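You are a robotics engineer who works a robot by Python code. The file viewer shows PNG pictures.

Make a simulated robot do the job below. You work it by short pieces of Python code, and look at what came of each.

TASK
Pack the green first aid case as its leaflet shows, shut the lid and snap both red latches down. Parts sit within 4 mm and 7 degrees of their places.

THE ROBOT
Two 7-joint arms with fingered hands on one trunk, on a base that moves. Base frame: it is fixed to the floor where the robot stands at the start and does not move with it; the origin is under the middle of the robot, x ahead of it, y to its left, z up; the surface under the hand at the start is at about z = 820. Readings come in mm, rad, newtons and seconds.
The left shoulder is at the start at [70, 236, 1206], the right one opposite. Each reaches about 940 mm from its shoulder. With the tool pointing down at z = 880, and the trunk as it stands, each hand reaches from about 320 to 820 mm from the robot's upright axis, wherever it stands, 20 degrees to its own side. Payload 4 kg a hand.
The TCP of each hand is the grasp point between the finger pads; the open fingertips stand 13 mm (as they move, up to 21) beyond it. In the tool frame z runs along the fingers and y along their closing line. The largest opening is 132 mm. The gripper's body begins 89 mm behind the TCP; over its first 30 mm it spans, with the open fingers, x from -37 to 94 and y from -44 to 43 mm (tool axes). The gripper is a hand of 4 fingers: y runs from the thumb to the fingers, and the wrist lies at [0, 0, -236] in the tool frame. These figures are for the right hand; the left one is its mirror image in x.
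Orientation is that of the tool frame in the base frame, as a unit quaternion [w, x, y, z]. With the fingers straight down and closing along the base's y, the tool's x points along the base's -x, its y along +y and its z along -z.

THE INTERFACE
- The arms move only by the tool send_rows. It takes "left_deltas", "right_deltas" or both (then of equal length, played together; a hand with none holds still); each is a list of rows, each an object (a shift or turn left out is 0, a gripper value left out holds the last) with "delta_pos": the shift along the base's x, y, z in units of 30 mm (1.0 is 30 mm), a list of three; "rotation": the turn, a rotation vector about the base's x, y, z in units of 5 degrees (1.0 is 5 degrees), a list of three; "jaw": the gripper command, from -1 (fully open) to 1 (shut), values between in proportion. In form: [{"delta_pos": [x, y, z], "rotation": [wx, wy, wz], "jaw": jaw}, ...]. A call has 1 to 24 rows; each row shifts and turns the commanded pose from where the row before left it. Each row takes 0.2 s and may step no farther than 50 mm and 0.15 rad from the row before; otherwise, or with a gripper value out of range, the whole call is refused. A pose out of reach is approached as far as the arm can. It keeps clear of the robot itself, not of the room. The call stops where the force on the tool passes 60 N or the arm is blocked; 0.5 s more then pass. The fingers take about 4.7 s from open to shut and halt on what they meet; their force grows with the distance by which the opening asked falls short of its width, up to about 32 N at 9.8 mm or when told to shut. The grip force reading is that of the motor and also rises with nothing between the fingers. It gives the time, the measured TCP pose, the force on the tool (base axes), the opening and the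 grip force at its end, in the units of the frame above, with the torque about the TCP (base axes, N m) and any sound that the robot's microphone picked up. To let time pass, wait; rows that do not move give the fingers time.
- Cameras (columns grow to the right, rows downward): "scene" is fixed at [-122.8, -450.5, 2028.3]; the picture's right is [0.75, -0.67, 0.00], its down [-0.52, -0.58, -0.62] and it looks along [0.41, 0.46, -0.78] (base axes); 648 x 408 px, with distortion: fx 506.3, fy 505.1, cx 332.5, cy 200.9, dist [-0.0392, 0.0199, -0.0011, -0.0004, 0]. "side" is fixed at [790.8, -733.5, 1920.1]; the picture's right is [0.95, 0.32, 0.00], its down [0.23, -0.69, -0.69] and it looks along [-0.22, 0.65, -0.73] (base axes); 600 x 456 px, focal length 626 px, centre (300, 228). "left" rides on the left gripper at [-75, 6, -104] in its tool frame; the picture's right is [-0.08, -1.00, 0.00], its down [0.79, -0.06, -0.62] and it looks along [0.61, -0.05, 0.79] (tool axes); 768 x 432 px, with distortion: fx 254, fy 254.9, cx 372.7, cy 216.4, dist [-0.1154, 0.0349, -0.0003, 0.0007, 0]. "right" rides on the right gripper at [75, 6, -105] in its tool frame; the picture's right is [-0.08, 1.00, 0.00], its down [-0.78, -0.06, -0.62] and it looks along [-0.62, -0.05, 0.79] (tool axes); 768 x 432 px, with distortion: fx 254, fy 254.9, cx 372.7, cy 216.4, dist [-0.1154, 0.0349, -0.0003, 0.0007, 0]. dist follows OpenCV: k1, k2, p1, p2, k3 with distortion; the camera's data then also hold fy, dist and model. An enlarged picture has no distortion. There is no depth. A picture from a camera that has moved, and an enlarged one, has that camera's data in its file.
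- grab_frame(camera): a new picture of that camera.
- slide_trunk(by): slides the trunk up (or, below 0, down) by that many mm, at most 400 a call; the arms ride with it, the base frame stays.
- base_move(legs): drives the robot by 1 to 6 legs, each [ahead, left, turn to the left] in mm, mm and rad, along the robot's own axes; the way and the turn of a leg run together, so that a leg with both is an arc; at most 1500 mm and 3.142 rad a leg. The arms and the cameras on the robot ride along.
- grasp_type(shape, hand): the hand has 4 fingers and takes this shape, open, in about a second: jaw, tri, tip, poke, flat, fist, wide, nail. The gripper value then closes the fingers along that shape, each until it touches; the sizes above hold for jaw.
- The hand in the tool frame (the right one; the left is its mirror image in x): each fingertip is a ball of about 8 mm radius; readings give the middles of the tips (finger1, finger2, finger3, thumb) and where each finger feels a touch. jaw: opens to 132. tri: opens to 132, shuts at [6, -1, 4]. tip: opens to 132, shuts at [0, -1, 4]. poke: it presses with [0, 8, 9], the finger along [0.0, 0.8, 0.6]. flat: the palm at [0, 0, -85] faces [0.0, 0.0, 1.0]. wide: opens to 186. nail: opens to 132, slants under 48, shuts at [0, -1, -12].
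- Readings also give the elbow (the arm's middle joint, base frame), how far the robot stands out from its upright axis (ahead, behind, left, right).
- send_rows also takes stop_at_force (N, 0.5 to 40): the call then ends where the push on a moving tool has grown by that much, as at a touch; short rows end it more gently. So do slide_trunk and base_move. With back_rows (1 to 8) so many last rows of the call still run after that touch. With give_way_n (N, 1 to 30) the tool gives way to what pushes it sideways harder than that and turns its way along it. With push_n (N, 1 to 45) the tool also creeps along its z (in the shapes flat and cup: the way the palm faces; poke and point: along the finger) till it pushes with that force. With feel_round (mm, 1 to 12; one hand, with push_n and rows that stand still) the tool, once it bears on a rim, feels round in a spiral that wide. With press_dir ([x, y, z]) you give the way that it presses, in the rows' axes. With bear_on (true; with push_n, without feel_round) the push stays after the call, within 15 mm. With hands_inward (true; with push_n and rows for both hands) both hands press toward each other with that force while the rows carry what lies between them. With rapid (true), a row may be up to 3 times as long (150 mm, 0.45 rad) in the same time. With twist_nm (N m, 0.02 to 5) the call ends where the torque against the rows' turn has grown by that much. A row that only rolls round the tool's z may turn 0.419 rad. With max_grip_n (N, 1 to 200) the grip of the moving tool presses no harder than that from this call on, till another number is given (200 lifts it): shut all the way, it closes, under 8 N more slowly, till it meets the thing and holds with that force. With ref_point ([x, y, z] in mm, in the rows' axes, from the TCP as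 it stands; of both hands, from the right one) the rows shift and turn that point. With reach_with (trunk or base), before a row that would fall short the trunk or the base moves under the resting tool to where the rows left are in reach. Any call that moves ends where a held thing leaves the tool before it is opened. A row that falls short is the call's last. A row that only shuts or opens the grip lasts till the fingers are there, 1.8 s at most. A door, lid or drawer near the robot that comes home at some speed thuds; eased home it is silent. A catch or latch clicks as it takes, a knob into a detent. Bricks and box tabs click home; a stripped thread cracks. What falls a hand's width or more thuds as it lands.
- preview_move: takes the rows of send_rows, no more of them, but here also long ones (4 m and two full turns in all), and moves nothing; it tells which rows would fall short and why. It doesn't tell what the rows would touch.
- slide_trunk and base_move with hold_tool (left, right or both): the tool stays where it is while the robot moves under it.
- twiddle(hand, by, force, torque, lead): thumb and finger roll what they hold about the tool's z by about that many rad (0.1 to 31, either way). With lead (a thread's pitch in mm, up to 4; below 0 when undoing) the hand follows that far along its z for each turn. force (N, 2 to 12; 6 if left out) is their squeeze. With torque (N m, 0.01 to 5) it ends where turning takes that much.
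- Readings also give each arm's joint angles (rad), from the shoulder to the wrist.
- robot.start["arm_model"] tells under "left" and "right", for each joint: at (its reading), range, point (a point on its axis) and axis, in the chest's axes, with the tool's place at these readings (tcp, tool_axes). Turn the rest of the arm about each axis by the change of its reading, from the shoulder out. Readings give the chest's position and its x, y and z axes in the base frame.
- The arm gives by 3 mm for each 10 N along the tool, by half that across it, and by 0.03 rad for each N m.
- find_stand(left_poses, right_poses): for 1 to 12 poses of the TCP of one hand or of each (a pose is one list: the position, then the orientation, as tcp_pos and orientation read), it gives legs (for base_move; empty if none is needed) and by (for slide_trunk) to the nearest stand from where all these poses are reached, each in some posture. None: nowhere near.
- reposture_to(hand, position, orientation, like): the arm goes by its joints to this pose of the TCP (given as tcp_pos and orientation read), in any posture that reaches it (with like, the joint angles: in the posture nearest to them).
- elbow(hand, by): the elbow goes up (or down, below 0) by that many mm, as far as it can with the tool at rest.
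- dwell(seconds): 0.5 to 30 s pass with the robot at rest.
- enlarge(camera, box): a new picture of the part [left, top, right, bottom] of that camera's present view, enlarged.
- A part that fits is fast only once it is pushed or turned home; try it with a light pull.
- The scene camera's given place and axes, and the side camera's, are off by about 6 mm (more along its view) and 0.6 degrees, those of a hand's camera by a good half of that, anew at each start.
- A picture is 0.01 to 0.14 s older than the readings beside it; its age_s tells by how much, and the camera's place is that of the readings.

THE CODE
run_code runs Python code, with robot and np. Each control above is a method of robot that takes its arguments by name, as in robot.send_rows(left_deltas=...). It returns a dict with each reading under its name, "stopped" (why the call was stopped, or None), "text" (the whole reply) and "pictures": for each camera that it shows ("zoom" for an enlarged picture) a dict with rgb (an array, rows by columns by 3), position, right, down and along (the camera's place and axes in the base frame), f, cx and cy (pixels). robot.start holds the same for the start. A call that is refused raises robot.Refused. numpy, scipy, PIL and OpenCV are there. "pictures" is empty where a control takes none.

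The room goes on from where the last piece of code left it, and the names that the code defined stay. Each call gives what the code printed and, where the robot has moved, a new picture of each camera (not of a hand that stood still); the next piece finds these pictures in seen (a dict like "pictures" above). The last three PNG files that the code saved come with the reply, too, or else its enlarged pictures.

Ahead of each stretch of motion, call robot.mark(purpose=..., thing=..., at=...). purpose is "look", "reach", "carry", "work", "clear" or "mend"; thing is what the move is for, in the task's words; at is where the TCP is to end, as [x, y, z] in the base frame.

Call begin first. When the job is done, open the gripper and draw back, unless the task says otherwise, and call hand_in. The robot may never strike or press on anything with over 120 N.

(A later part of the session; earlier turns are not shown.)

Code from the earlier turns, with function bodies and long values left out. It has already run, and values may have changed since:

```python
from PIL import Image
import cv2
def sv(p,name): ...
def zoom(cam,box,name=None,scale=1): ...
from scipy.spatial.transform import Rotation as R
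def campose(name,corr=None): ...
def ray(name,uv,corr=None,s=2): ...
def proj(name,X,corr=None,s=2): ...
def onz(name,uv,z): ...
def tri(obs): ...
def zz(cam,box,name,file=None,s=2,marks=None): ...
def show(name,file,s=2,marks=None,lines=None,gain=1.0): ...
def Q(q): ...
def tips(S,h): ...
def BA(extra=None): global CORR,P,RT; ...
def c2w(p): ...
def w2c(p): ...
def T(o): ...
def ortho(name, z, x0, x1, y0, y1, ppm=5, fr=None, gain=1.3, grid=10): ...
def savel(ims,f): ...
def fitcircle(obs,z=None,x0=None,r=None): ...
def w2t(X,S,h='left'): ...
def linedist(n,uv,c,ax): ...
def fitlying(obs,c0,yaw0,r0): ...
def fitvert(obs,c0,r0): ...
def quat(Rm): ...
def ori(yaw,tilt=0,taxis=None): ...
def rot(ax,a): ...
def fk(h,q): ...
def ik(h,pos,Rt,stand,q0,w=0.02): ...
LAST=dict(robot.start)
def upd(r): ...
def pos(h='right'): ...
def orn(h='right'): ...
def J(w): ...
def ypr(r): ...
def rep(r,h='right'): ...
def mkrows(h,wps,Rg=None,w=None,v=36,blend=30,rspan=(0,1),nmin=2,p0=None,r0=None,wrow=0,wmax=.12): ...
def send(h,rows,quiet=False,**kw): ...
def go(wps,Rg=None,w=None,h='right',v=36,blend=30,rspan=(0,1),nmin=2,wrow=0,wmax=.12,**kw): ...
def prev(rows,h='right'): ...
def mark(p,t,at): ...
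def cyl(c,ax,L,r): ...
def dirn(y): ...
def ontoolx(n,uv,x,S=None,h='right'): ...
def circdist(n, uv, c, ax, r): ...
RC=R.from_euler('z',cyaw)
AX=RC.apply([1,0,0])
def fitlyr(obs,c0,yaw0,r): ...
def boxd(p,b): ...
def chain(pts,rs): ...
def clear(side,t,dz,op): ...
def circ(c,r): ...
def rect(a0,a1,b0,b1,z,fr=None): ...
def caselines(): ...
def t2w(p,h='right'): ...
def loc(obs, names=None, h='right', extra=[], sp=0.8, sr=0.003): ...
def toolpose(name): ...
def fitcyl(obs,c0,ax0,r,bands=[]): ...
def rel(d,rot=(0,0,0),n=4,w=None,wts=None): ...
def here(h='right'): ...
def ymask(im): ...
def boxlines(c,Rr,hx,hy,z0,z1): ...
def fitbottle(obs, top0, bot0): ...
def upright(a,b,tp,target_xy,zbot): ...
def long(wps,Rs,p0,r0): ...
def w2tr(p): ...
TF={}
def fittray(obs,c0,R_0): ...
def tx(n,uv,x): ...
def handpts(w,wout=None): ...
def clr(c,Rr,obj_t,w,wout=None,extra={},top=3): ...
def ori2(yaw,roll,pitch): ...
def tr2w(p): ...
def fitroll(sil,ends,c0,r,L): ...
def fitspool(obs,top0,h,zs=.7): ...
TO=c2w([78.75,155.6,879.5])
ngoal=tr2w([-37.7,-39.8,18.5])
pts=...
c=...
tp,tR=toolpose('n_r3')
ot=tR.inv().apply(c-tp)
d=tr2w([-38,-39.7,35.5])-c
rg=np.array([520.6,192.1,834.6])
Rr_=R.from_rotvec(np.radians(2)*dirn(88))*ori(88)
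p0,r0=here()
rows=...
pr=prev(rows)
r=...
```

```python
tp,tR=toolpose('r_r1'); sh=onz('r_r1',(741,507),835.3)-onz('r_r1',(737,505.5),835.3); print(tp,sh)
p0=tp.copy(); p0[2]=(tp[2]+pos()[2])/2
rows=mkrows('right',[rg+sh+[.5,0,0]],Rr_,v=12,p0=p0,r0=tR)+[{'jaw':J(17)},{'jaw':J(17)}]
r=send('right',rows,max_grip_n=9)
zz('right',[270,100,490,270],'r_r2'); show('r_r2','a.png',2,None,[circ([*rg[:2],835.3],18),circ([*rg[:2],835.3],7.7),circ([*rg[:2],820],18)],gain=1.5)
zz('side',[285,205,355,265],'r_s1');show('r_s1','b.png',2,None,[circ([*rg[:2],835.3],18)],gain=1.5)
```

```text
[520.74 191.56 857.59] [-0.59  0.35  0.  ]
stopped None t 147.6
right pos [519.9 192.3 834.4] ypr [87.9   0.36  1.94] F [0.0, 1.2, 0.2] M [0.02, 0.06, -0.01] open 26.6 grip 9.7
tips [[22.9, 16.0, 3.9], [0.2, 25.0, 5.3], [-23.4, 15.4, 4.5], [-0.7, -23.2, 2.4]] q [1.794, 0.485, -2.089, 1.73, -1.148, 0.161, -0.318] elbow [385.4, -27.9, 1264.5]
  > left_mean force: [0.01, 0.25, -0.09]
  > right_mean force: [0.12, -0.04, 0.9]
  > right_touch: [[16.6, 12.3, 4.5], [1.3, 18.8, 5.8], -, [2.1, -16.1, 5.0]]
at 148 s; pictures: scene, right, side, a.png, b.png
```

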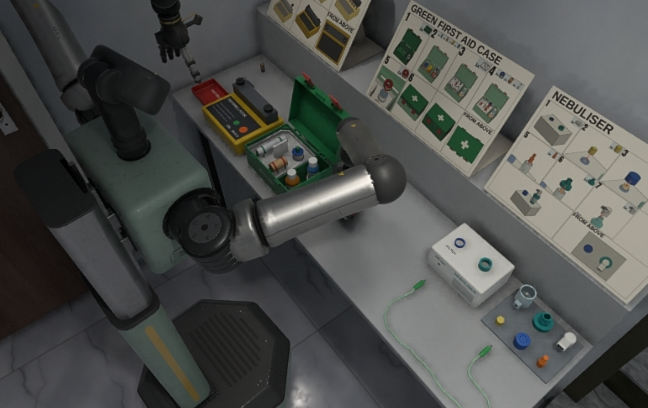

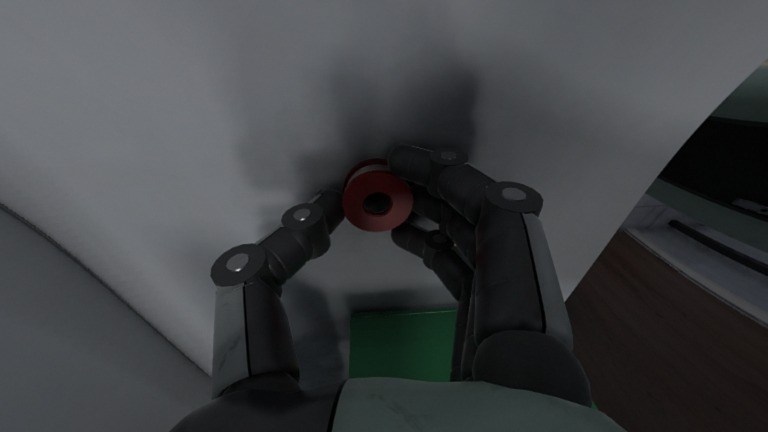

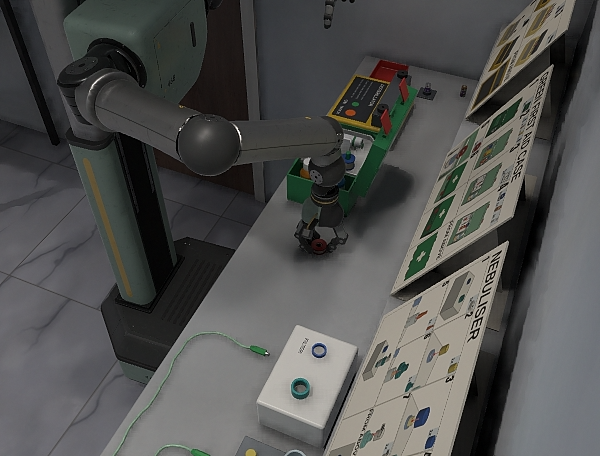

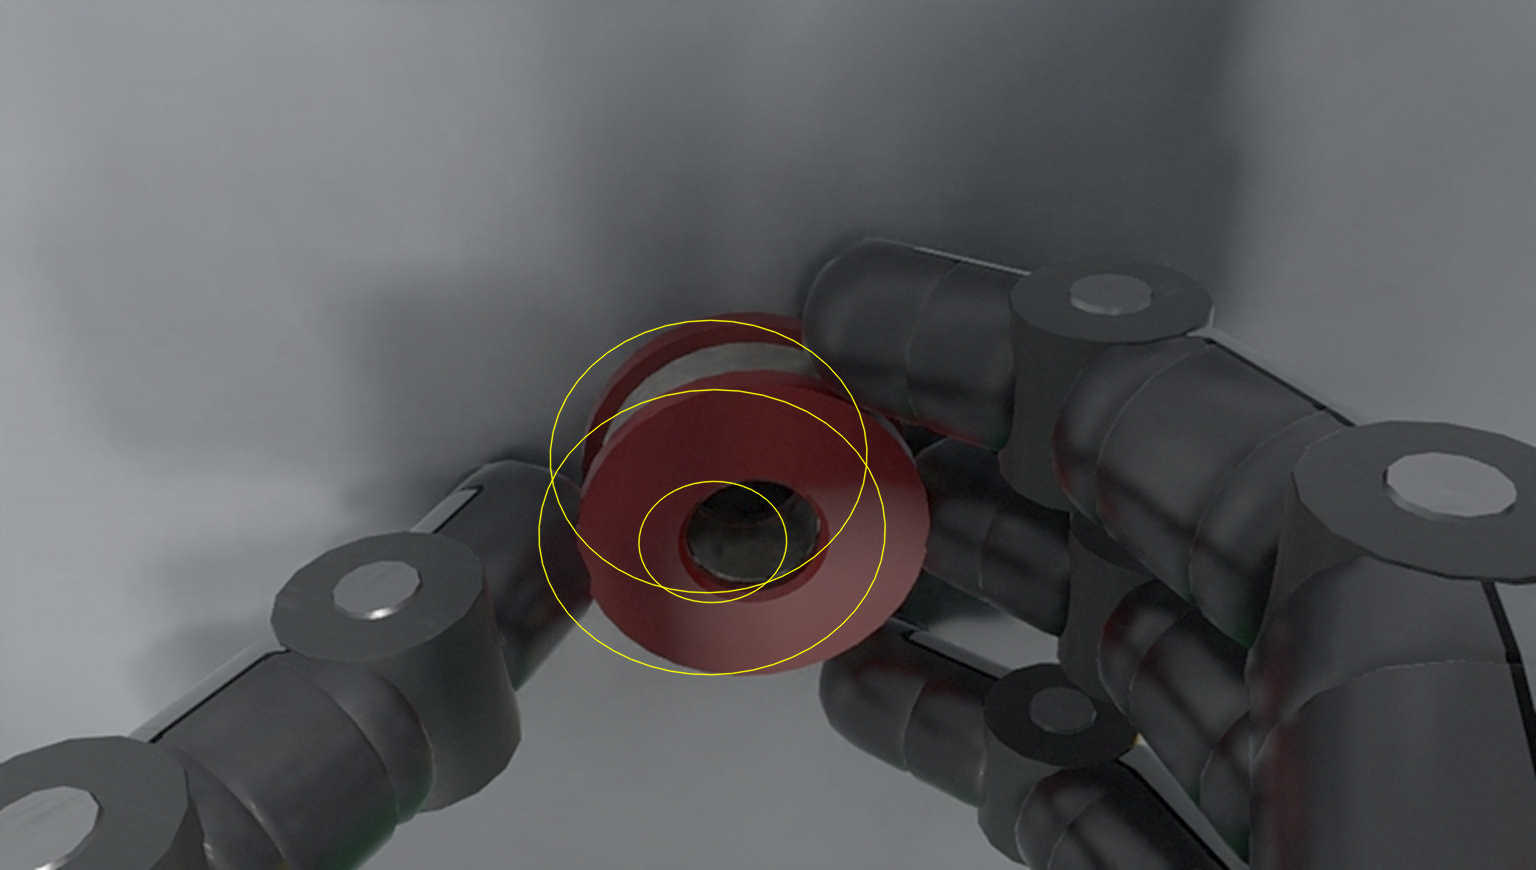

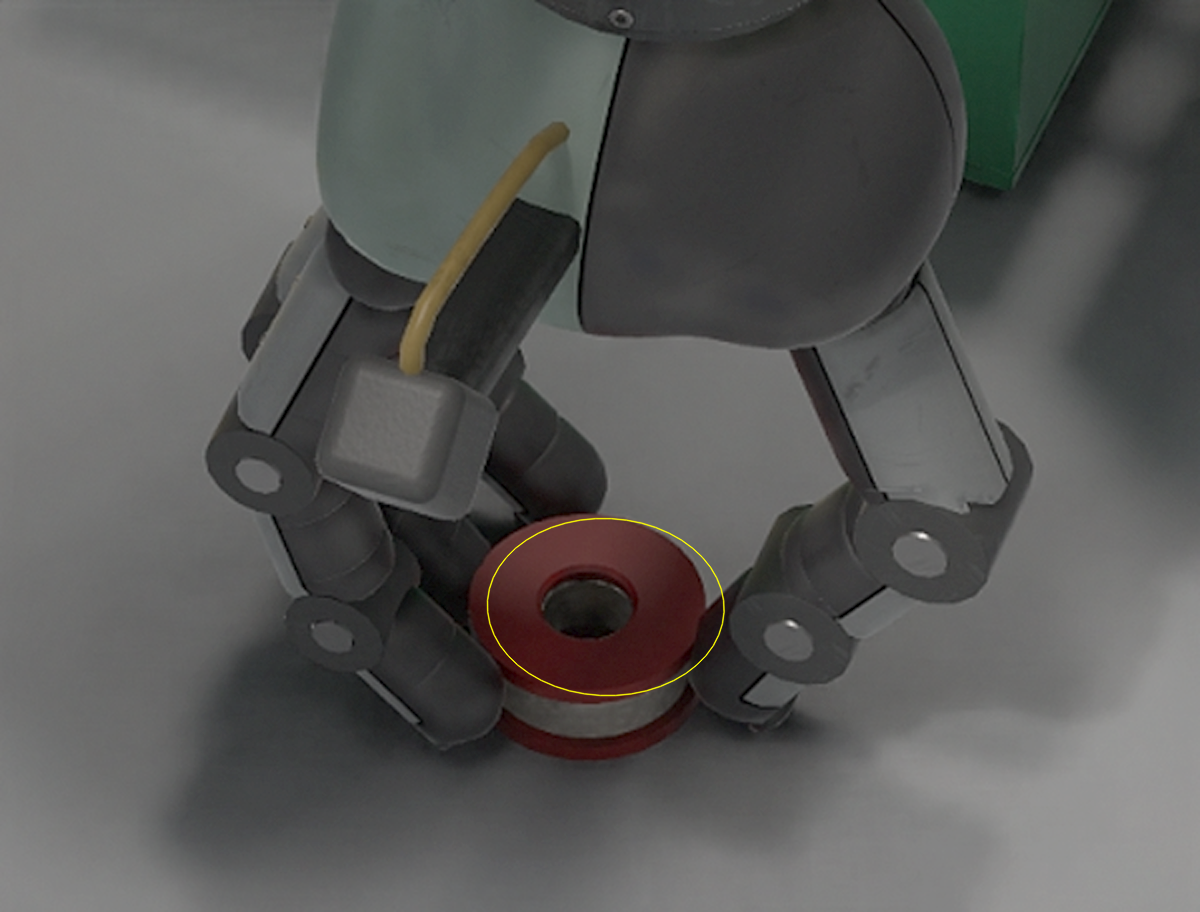

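```python
post=c2w([114.25,115.7,926.2])
tp,tR=toolpose('r_r2'); top=onz('r_r2',(754,541),tp[2]+1.3); r_t=tR.inv().apply(top-[0,0,15.3]-tp); print(r_t)
tgt=post*[1,1,0]+[0,0,908.4]-Rr_.apply(r_t)-[.8,1.0,0]; hov=tgt+[0,0,23.5]
mark('carry','red tape spool',tgt)
p0,r0=here()
rows=mkrows('right',[p0+[-5,3,60],[488,255,970],[490,345,970],[hov[0],hov[1],970],hov],Rr_,blend=[35,40,40,20],v=34,p0=p0,r0=r0)
pr=prev(rows)
if 'every row' in pr['text']:
    r=send('right',rows)
    zz('right',[200,40,560,300],'r_r3'); show('r_r3','a.png',2,None,caselines()[:1]+[circ(post*[1,1,0]+[0,0,908.4],18)],gain=1.5)
    zz('side',[318,122,378,172],'r_s');show('r_s','b.png',2,None,[circ(post*[1,1,0]+[0,0,z],18) for z in(932,947.3)],gain=1.5)
```

```text
[ 1.79  1.57 14.07]
14 every row is in reach
right fingertips at the last pose, as now bent (base frame): [[503.0, 405.0, 942.0], [495.0, 428.0, 940.0], [505.0, 451.0, 942.0], [543.0, 427.0, 942.0]]
stopped None t 150.7
right pos [520.1 425.8 944.6] ypr [87.73 -0.2   2.19] F [-0.1, 1.3, -0.6] M [-0.01, 0.01, 0.02] open 26.8 grip 9.4
tips [[23.2, 14.5, 3.9], [0.2, 25.0, 5.3], [-23.4, 15.4, 4.5], [-0.7, -23.2, 2.4]] q [1.965, -0.089, -1.981, 1.382, -1.197, 0.501, -0.058] elbow [391.3, 174.4, 1331.4]
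  > right_touch: [[17.6, 12.2, 2.7], [1.5, 18.9, 4.7], -, [1.6, -16.2, 4.6]]
at 151 s; pictures: scene, right, side, a.png, b.png
```

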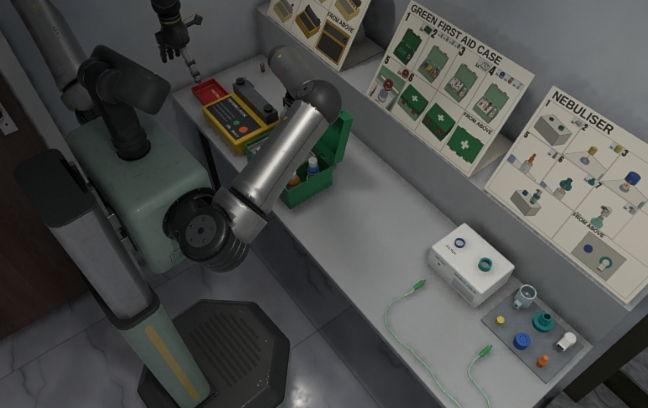

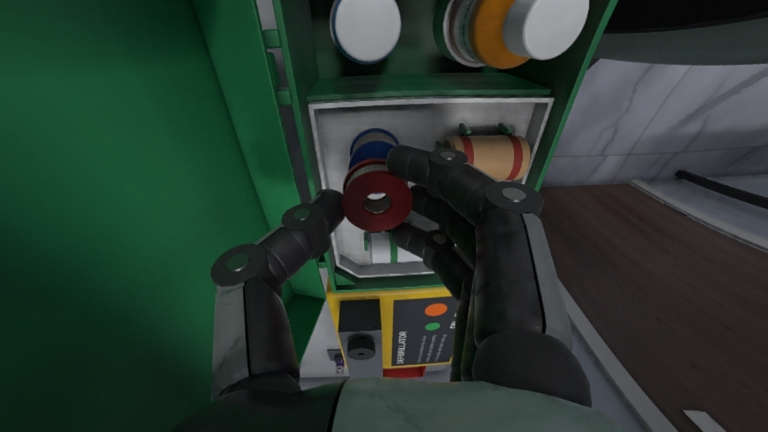

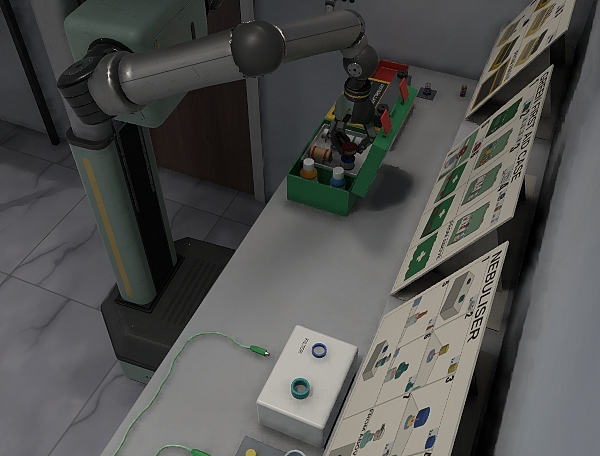

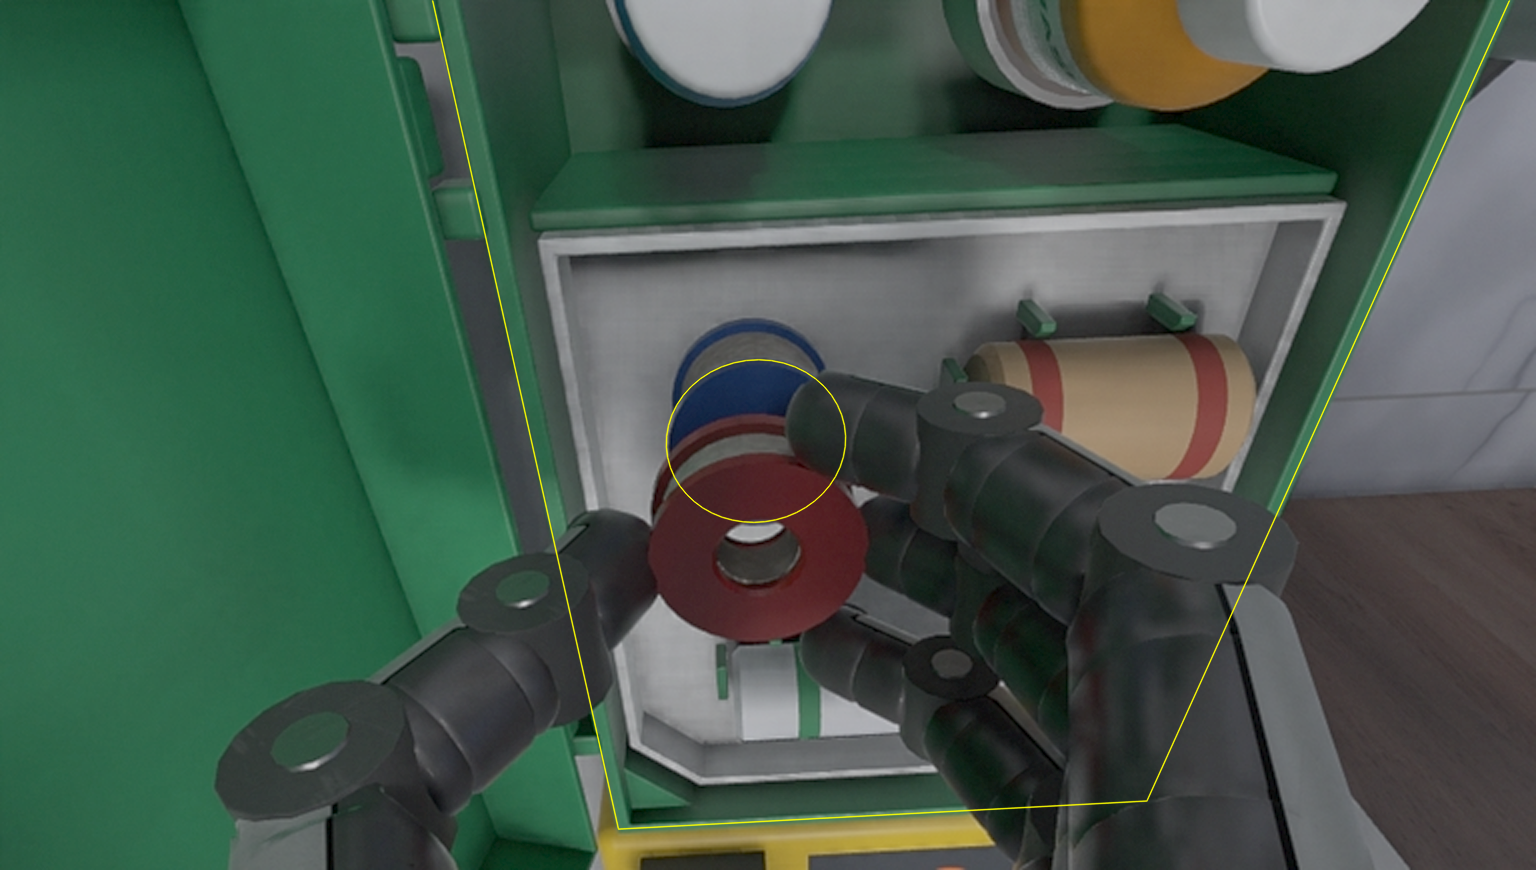

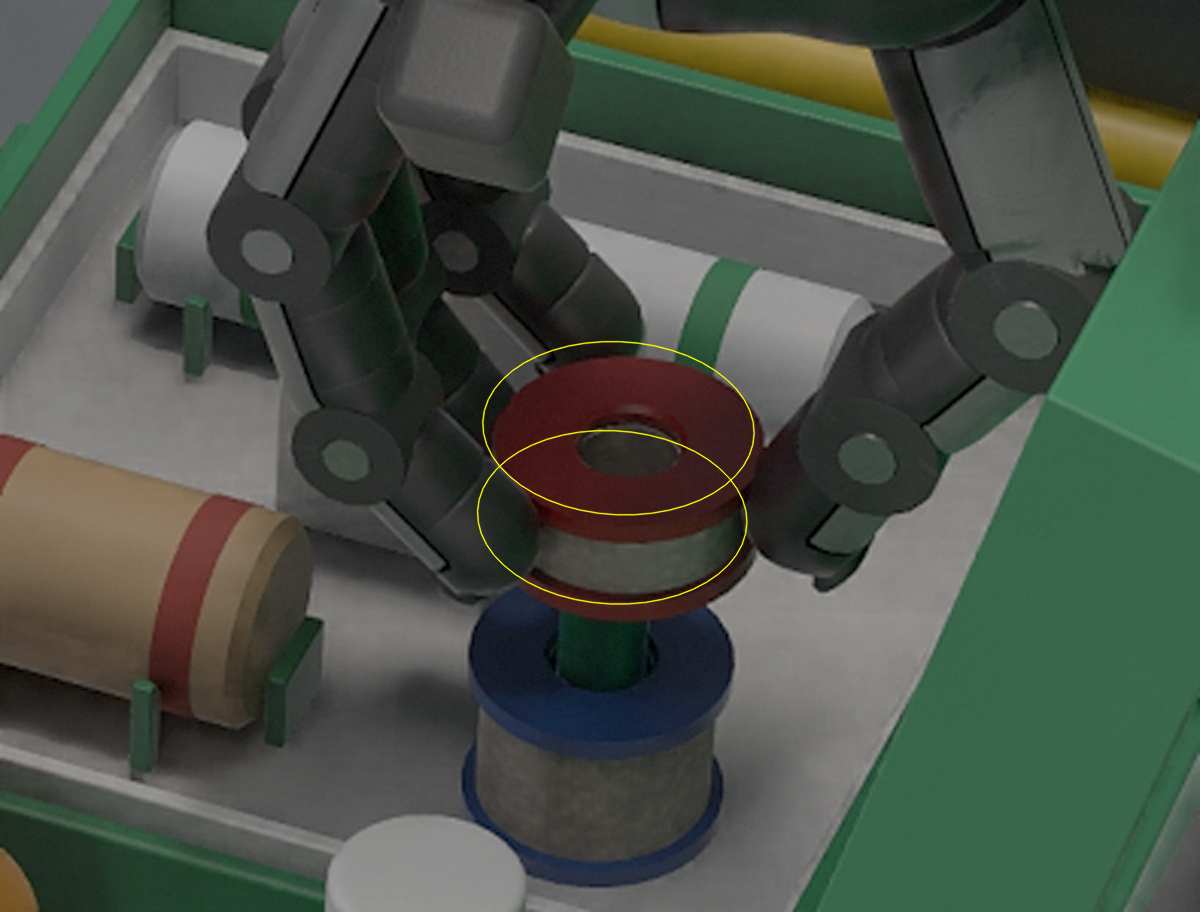

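```python
x=loc([('r_r3',(537,238),tr2w([75.1,-78.75,16.6])),('r_r3',(1347,202),tr2w([-75.1,-78.75,16.6])),('r_r3',(1188,320),tr2w(TF['nFR'])),('r_r3',(1048,327),tr2w(TF['nBR'])),('r_r3',(620,830),'cBL'),('r_r3',(699,785),tr2w([56,78.75,16.6]))])
tp,tR=toolpose('r_r3'); print(w2c(tp))
ob=[('r_r3',uv,0,18) for uv in [(648,552),(868,546),(758,641)]]+[('r_r3',(758,557),0,0)]+[('r_r3',uv,1,18) for uv in [(653,500),(680,446),(750,414)]]+[('r_s',(629,440),0,0),('r_s',(763,445),0,18),('r_s',(620,356),0,18),('r_s',(493,440),0,18),('r_s',(625,621),1,18),('r_s',(755,552),1,18)]
a,b=fitspool(ob,tp+[-1.6,-1.8,1.2],15.3)
d=post-b; d[2]=-1; print(d)
assert np.abs(d).max()<3.5
rows=rel(d,n=1)+rel([0,0,-23.5],wts=[3,3,4,4,3.5,2,2,2])
r=send('right',rows,stop_at_force=2.5)
zz('right',[200,40,560,300],'r_r4'); show('r_r4','a.png',2,None,None,gain=1.6)
zz('side',[318,128,378,178],'r_s2');show('r_s2','b.png',2,None,[circ(post*[1,1,0]+[0,0,z],18) for z in(923.7,)],gain=1.5)
```

```text
hand error [ 0.48 -0.84  0.01] [-0.14  0.02  0.03] res [0.53 0.37 0.28 0.27 0.32 0.8 ]
[118.14 117.02 945.55]
res [ 0.1 -0.1  0.3  0.2  0.2  0.  -0.2  0.  -0.1  0.3 -0.3 -0.4  0.1  0.5 -0.2]
top [116.08 115.34 945.68] bottom [116.22 115.66 930.38] post [114.25 115.7  926.2 ]
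[-1.96  0.2  -1.  ]
stopped stopped in row 9 (right hand): the force on the tool changed by as much as was asked; the commanded pose now lies on the row's line, as far along as the tool got t 153.2
right pos [518.2 427.7 922.6] ypr [87.89 -0.36  2.19] F [0.5, -0.1, 0.8] M [-0.04, 0.02, 0.0] open 26.9 grip 8.8
tips [[23.2, 15.1, 2.8], [0.2, 25.0, 5.3], [-23.4, 15.4, 4.5], [-0.7, -23.2, 2.4]] q [1.925, -0.094, -1.993, 1.384, -1.176, 0.464, -0.047] elbow [396.0, 174.0, 1314.4]
  > right_touch: [[18.4, 10.3, 3.5], [1.8, 18.3, 6.3], -, [2.0, -16.3, 3.6]]
at 153 s; pictures: scene, right, side, a.png, b.png
```

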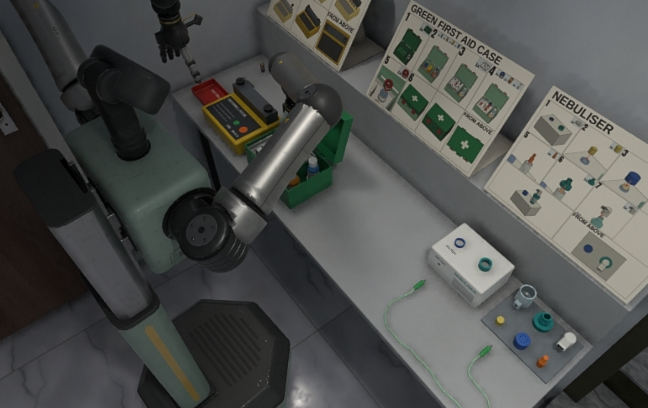

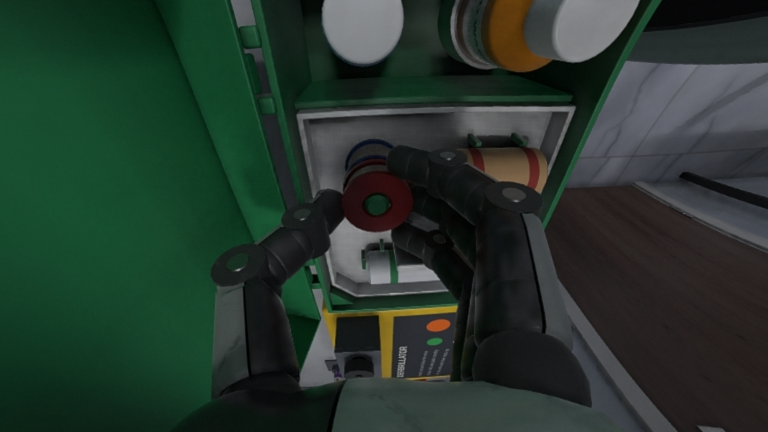

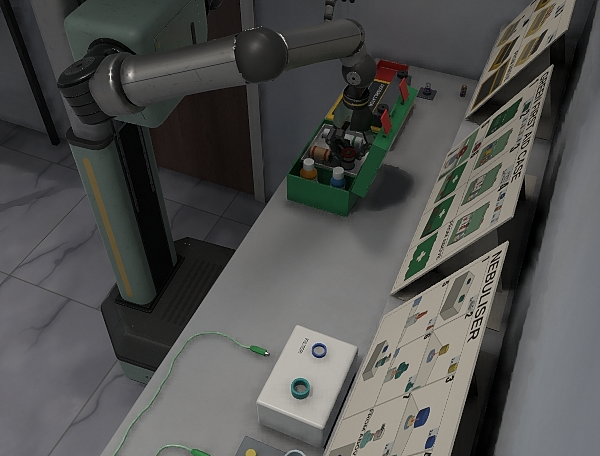

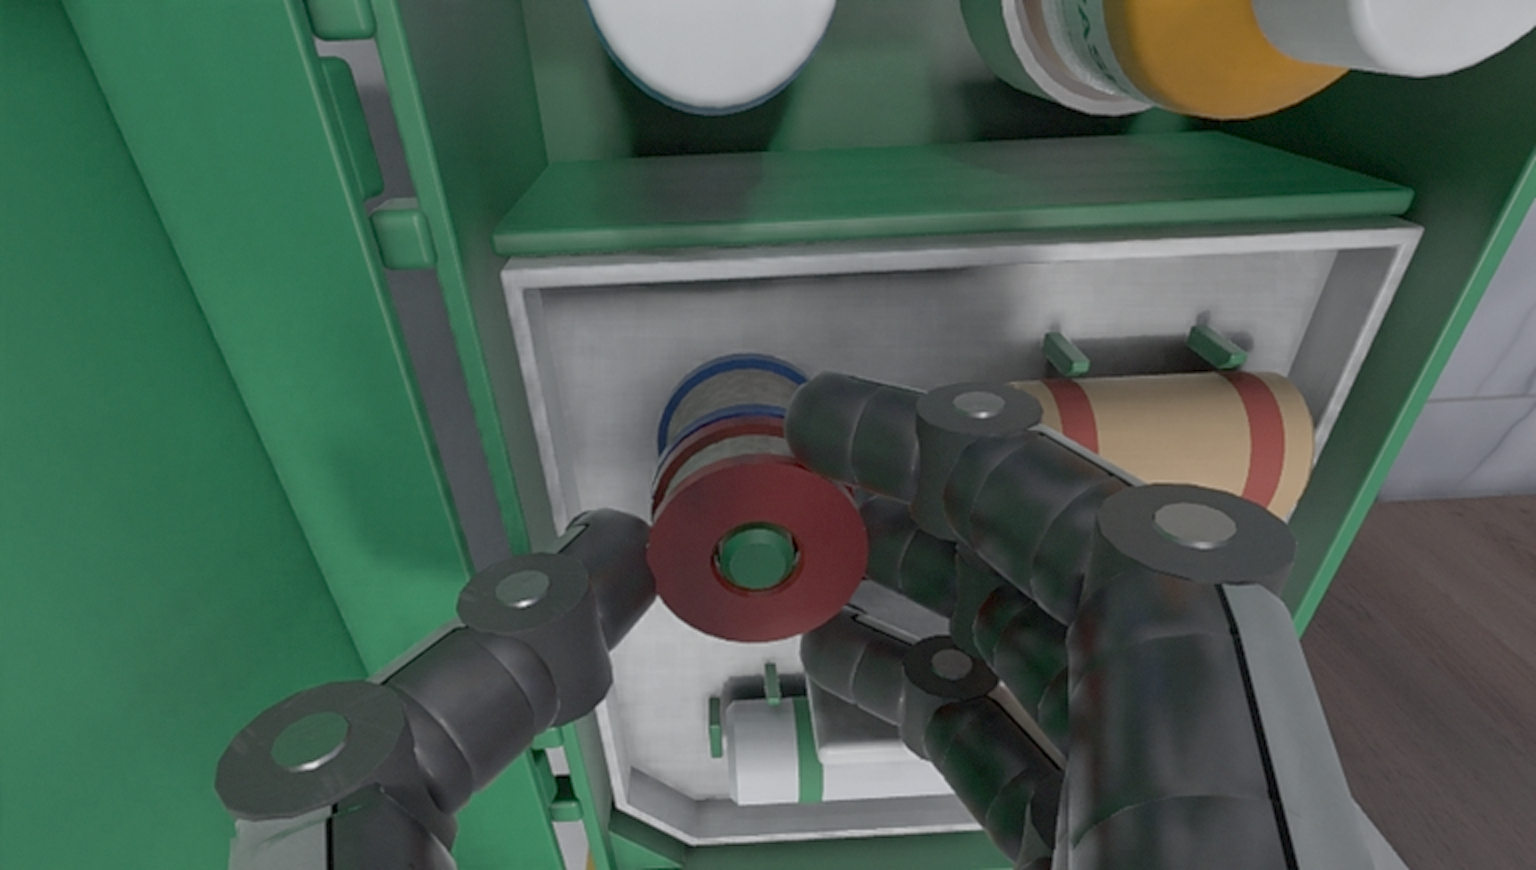

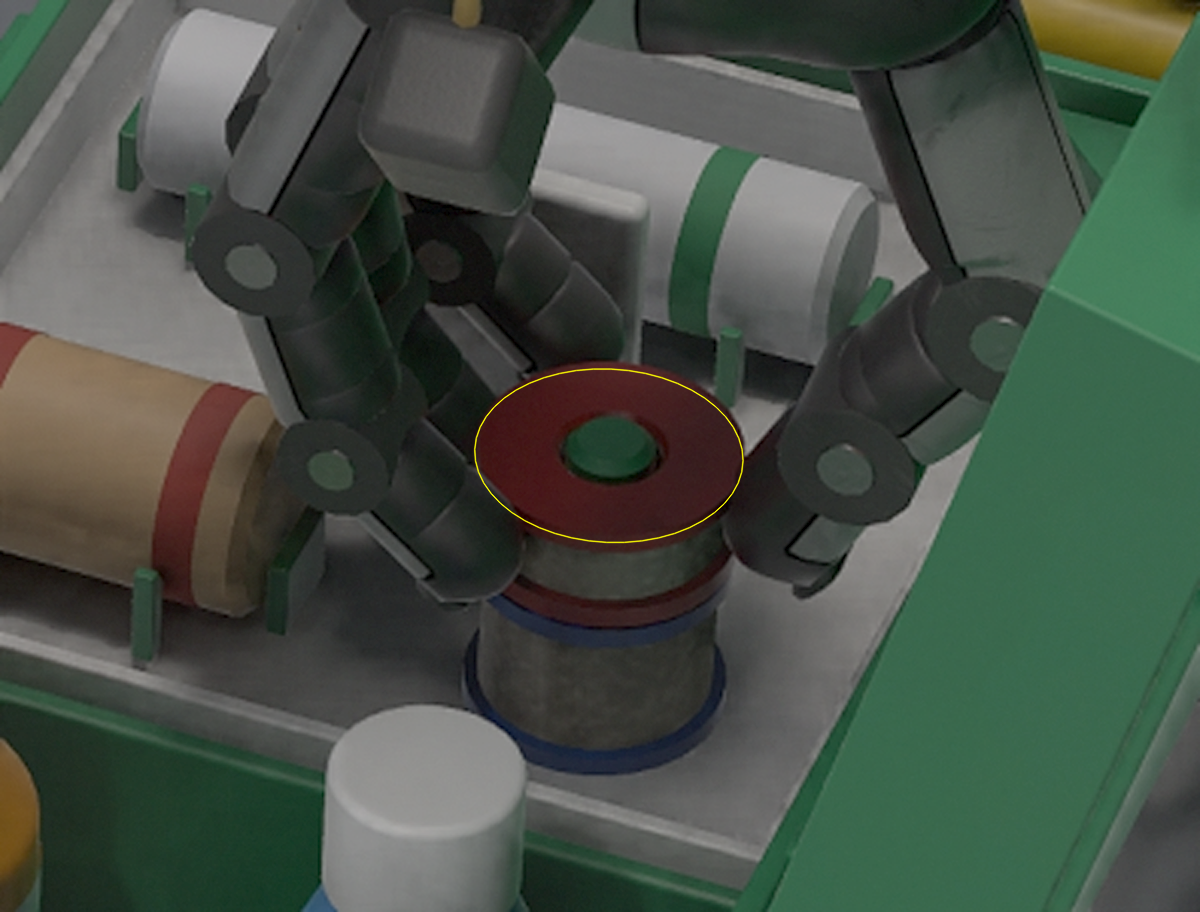

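```python
from scipy.interpolate import PchipInterpolator as PI
HA,HZ=164.1,908.4
def lid2w(s,h,th,b=120.5):
    t=np.radians(th); return c2w([HA-s*np.cos(t)+h*np.sin(t),b,HZ+s*np.sin(t)+h*np.cos(t)])
def w2lid(X,th):
    a,b,z=w2c(X); t=np.radians(th); return np.array([-(a-HA)*np.cos(t)+(z-HZ)*np.sin(t),b,(a-HA)*np.sin(t)+(z-HZ)*np.cos(t)])
def Rphi(phi,yaw=90): return RC*R.from_euler('y',-phi,degrees=True)*ori(yaw)
TH=[0,10,25,45,65,78,90,104]
fphi=PI(TH,[38,33,25,15,8,6,6,6]); fsf=PI(TH,[174.5,174.3,172.5,170,166,158,146,130])
herr=np.array([.8,.6,.3])
def lidpose(th,ht=42.5,hf=-9.5):
    phi=float(fphi(th)); dl=np.radians(phi-(90-th)); sf=float(fsf(th)); st=sf+(ht-hf)*np.tan(dl+.025)
    F=lid2w(sf,hf,th);Tt=lid2w(st,ht,th); Rr=Rphi(phi)
    return (F+Tt)/2-Rr.apply([0,-1,4.3])-herr,Rr,np.linalg.norm(F-Tt)-17.5,st
for th in (104,90,78,65,45,25,10,0):
    p,Rr,w,st=lidpose(th); q,e,m,el=ik('right',p,Rr,(4.5,352,-.009,1206),LAST['right_joint angles']); print(th,p,round(w),round(st),Rr.apply([0,0,1]),q,round(e,1),round(m,2))
p0,r0=here()
ps=[lidpose(th) for th in (104,90,78,65,45,25,10,0)]
_=prev(long([p0+[0,0,60],c2w([125,120,1105]),ps[0][0]+[0,0,62]]+[p[0] for p in ps],[r0,ps[0][1],ps[0][1]]+[p[1] for p in ps],p0,r0))
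for nm,o in {'lip r':{'lid_side':(599,574),'lid_scene':(645,252)},'lip l':{'lid_side':(656,468),'lid_scene':(579,193)},'lidtopL':{'lid_side':(868,337),'lid_scene':(487,79)},'latch tip':{'lid_side':(562,524),'lid_scene':(683,227)},'latch tip2':{'lid_side':(736,221),'lid_scene':(480,53)}}.items(): print(nm,w2lid(tri(o)[0],103.9))
for k in('lidR0','lidR1','lidR0t'): print(w2lid(P[k],103.9))
```

```text
104 [ 614.18  422.35 1044.32] 38 150 [ 0.1  -0.01 -0.99] [ 2.17 -0.25 -2.21  1.06 -1.12  0.78 -0.17] 0.0 0.15
90 [ 580.86  424.97 1061.66] 35 153 [ 0.1  -0.01 -0.99] [ 2.25 -0.19 -2.14  1.23 -1.11  0.75 -0.07] 0.0 0.21
78 [ 548.18  427.54 1068.22] 35 154 [ 0.1  -0.01 -0.99] [ 2.3  -0.15 -2.09  1.37 -1.1   0.72  0.03] 0.0 0.25
65 [ 512.29  430.37 1063.07] 36 152 [ 0.14 -0.01 -0.99] [ 2.33 -0.1  -2.02  1.55 -1.08  0.63  0.16] 0.0 0.3
45 [ 465.55  434.05 1033.86] 42 142 [ 0.26 -0.02 -0.97] [ 2.33 -0.09 -1.93  1.8  -1.08  0.4   0.4 ] 0.0 0.31
25 [432.96 436.61 990.67] 49 131 [ 0.42 -0.03 -0.91] [ 2.31 -0.19 -1.9   1.99 -1.12  0.14  0.65] 0.0 0.21
10 [420.45 437.6  953.07] 57 121 [ 0.54 -0.04 -0.84] [ 2.23 -0.32 -1.91  2.05 -1.23 -0.06  0.83] 0.0 0.08
0 [419.98 437.63 927.37] 64 111 [ 0.61 -0.05 -0.79] [ 2.12 -0.4  -1.94  2.04 -1.35 -0.2   0.92] 0.0 0.0
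11 every row is in reach
right fingertips at the last pose, as now bent (base frame): [[409.0, 415.0, 917.0], [405.0, 438.0, 908.0], [412.0, 461.0, 915.0], [440.0, 436.0, 940.0]]
lip r [174.66  99.67   3.11]
lip l [175.75 142.39   2.88]
lidtopL [163.78 241.21  32.26]
latch tip [205.39  71.35  -7.53]
latch tip2 [205.16 202.5   -6.9 ]
[5.41 0.4  0.08]
[162.6    3.     0.16]
[ 5.2   0.76 32.77]
at 153 s; pictures: scene, side
```

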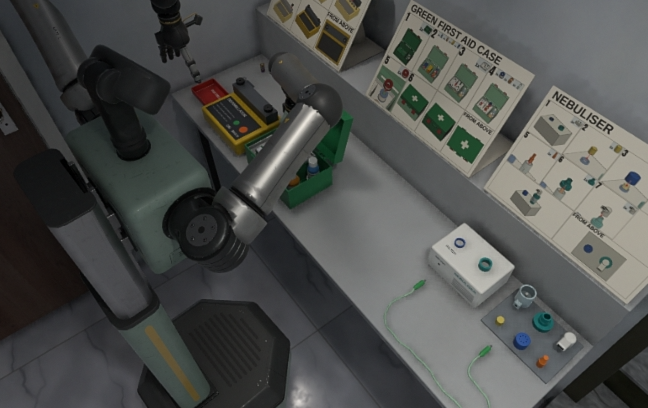

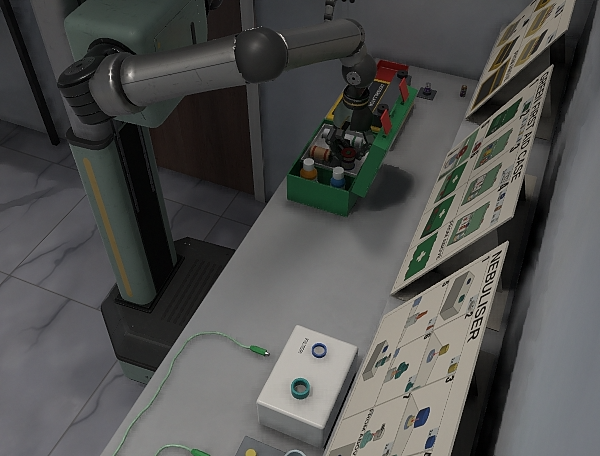

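```python
print([ (t,float(fphi(t)),float(fsf(t))) for t in (104,90,78,65,45,25,10,0)])
print({k:v for k,v in LAST.items() if k not in('pictures','text')})
a=robot.grab_frame(camera='side')['pictures']['side']['rgb']; b=robot.grab_frame(camera='scene')['pictures']['scene']['rgb']
Image.fromarray(cv2.resize(a,None,fx=2,fy=2,interpolation=cv2.INTER_CUBIC)).save('a.png');Image.fromarray(cv2.resize(b,None,fx=2,fy=2,interpolation=cv2.INTER_CUBIC)).save('b.png')
zz('side',[280,50,440,200],'s0','c.png')
```

```text
[(104, 6.0, 130.0), (90, 6.0, 146.0), (78, 6.0, 158.0), (65, 8.0, 166.0), (45, 15.0, 170.0), (25, 25.0, 172.5), (10, 33.0, 174.3), (0, 38.0, 174.5)]
{'stopped': "stopped in row 9 (right hand): the force on the tool changed by as much as was asked; the commanded pose now lies on the row's line, as far along as the tool got", 'time': 153.2, 'left_tcp_pos': [376.0, 767.0, 1102.1], 'left_orientation': [0.0, 0.003, 1.0, -0.001], 'left_force': [0.0, 0.7, 0.4], 'left_moment': [0.02, -0.01, 0.0], 'left_opening': 131.8, 'left_finger_force': 0.1, 'left_shape': 'jaw', 'left_fingertips': [[-22.7, 74.4, 5.1], [0.1, 74.2, 4.8], [23.2, 74.1, 4.7], [0.1, -76.0, 3.9]], 'left_joint angles': [0.087, 2.337, 0.08, 2.155, -1.218, 0.716, -2.428], 'left_elbow': [84.1, 833.6, 1453.4], 'right_tcp_pos': [518.2, 427.7, 922.6], 'right_orientation': [-0.011, -0.694, 0.72, 0.016], 'right_force': [0.5, -0.1, 0.8], 'right_moment': [-0.04, 0.02, 0.0], 'right_opening': 26.9, 'right_finger_force': 8.8, 'right_shape': 'jaw', 'right_fingertips': [[23.2, 15.1, 2.8], [0.2, 25.0, 5.3], [-23.4, 15.4, 4.5], [-0.7, -23.2, 2.4]], 'right_joint angles': [1.925, -0.094, -1.993, 1.384, -1.176, 0.464, -0.047], 'right_elbow': [396.0, 174.0, 1314.4], 'trunk travel left (down, up)': [-688.0, 252.0], 'robot x, y, heading':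 [4.5, 352.3, -0.009], 'stands out': [585.0, 288.0, 570.0, 296.0], 'chest position': [3.5, 352.9, 1208.3], 'chest axes': [[1.0, -0.0049, -0.0029], [0.0049, 1.0, -0.0019], [0.0029, 0.0019, 1.0]], 'arm_model': {'left': {'at': [0.08954, 2.34118, 0.08343, 2.15059, -1.22103, 0.72239, -2.43037], 'range': [[-1.15192, 2.96706], [-0.40143, 2.56563], [-2.56563, 2.56563], [0.03491, 2.51327], [-1.46608, 1.46608], [-2.00713, 2.00713], [-3.00197, 3.00197]], 'point': [[66.9, 160.6, 0.7], [66.9, 233.8, 0.8], [60.2, 308.5, 73.2], [75.6, 480.9, 246.8], [332.0, 375.1, 196.4], [366.1, 414.5, 137.7], [366.4, 414.5, 82.7]], 'axis': [[0.0, -1.0, -0.0014], [0.9958, -0.0001, 0.092], [0.0641, -0.7166, -0.6945], [0.1488, 0.695, -0.7034], [-0.487, -0.5676, -0.6638], [-0.7575, 0.6528, -0.0025], [-0.0042, -0.0011, 1.0]], 'slides': [False, False, False, False, False, False, False], 'tcp': [367.1, 414.7, -98.6], 'tool_axes': [[-1.0, 0.0, -0.0042], [0.0, 1.0, 0.0011], [0.0042, 0.0011, -1.0]]}, 'right': {'at': [2.22407, 0.24208, -1.62508, 1.89124, -1.46014, 0.63216, 1.66784], 'range': [[-1.15192, 2.96706], [-0.40143, 2.56563], [-2.56563, 2.56563], [0.03491, 2.51327], [-1.46608, 1.46608], [-2.00713, 2.00713], [-3.00197, 3.00197]], 'point': [[66.9, -164.0, 0.2], [66.9, -237.2, 0.1], [147.1, -262.3, 61.8], [341.2, -290.3, 208.9], [357.6, -8.9, 203.1], [404.0, -4.3, 140.0], [404.2, -4.2, 85.0]], 'axis': [[0.0, -1.0, -0.0014], [0.6098, 0.0011, -0.7925], [0.7694, -0.2405, 0.5917], [-0.5986, 0.0515, 0.7994], [0.8004, 0.0771, 0.5944], [-0.097, 0.9953, 0.0015], [0.0043, 0.0019, -1.0]], 'slides': [False, False, False, False, False, False, False], 'tcp': [405.0, -3.9, -96.4], 'tool_axes': [[-1.0, 0.0, -0.0043], [0.0, 1.0, 0.0019], [0.0043, 0.0019, -1.0]]}}, "right joints allow a turn about the tool's z of": [3.142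, -2.967], 'left_mean force': [0.01, 0.25, -0.09], 'right_mean force': [0.12, -0.04, 0.9], 'right_touch': [[18.4, 10.3, 3.5], [1.8, 18.3, 6.3], None, [2.0, -16.3, 3.6]], 'stopped in row 6 (right hand)': "the force on the tool changed by as much as was asked; the commanded pose now lies on the row's line, as far along as the tool got", 'stopped in row 8 (right hand)': "the force on the tool changed by as much as was asked; the commanded pose now lies on the row's line, as far along as the tool got", 'stopped in row 11 (right hand)': "the force on the tool changed by as much as was asked; the commanded pose now lies on the row's line, as far along as the tool got", 'stopped in row 14 (right hand)': "the force on the tool changed by as much as was asked; the commanded pose now lies on the row's line, as far along as the tool got", 'stopped in row 9 (right hand)': "the force on the tool changed by as much as was asked; the commanded pose now lies on the row's line, as far along as the tool got"}
at 153 s; pictures: a.png, b.png, c.png
```

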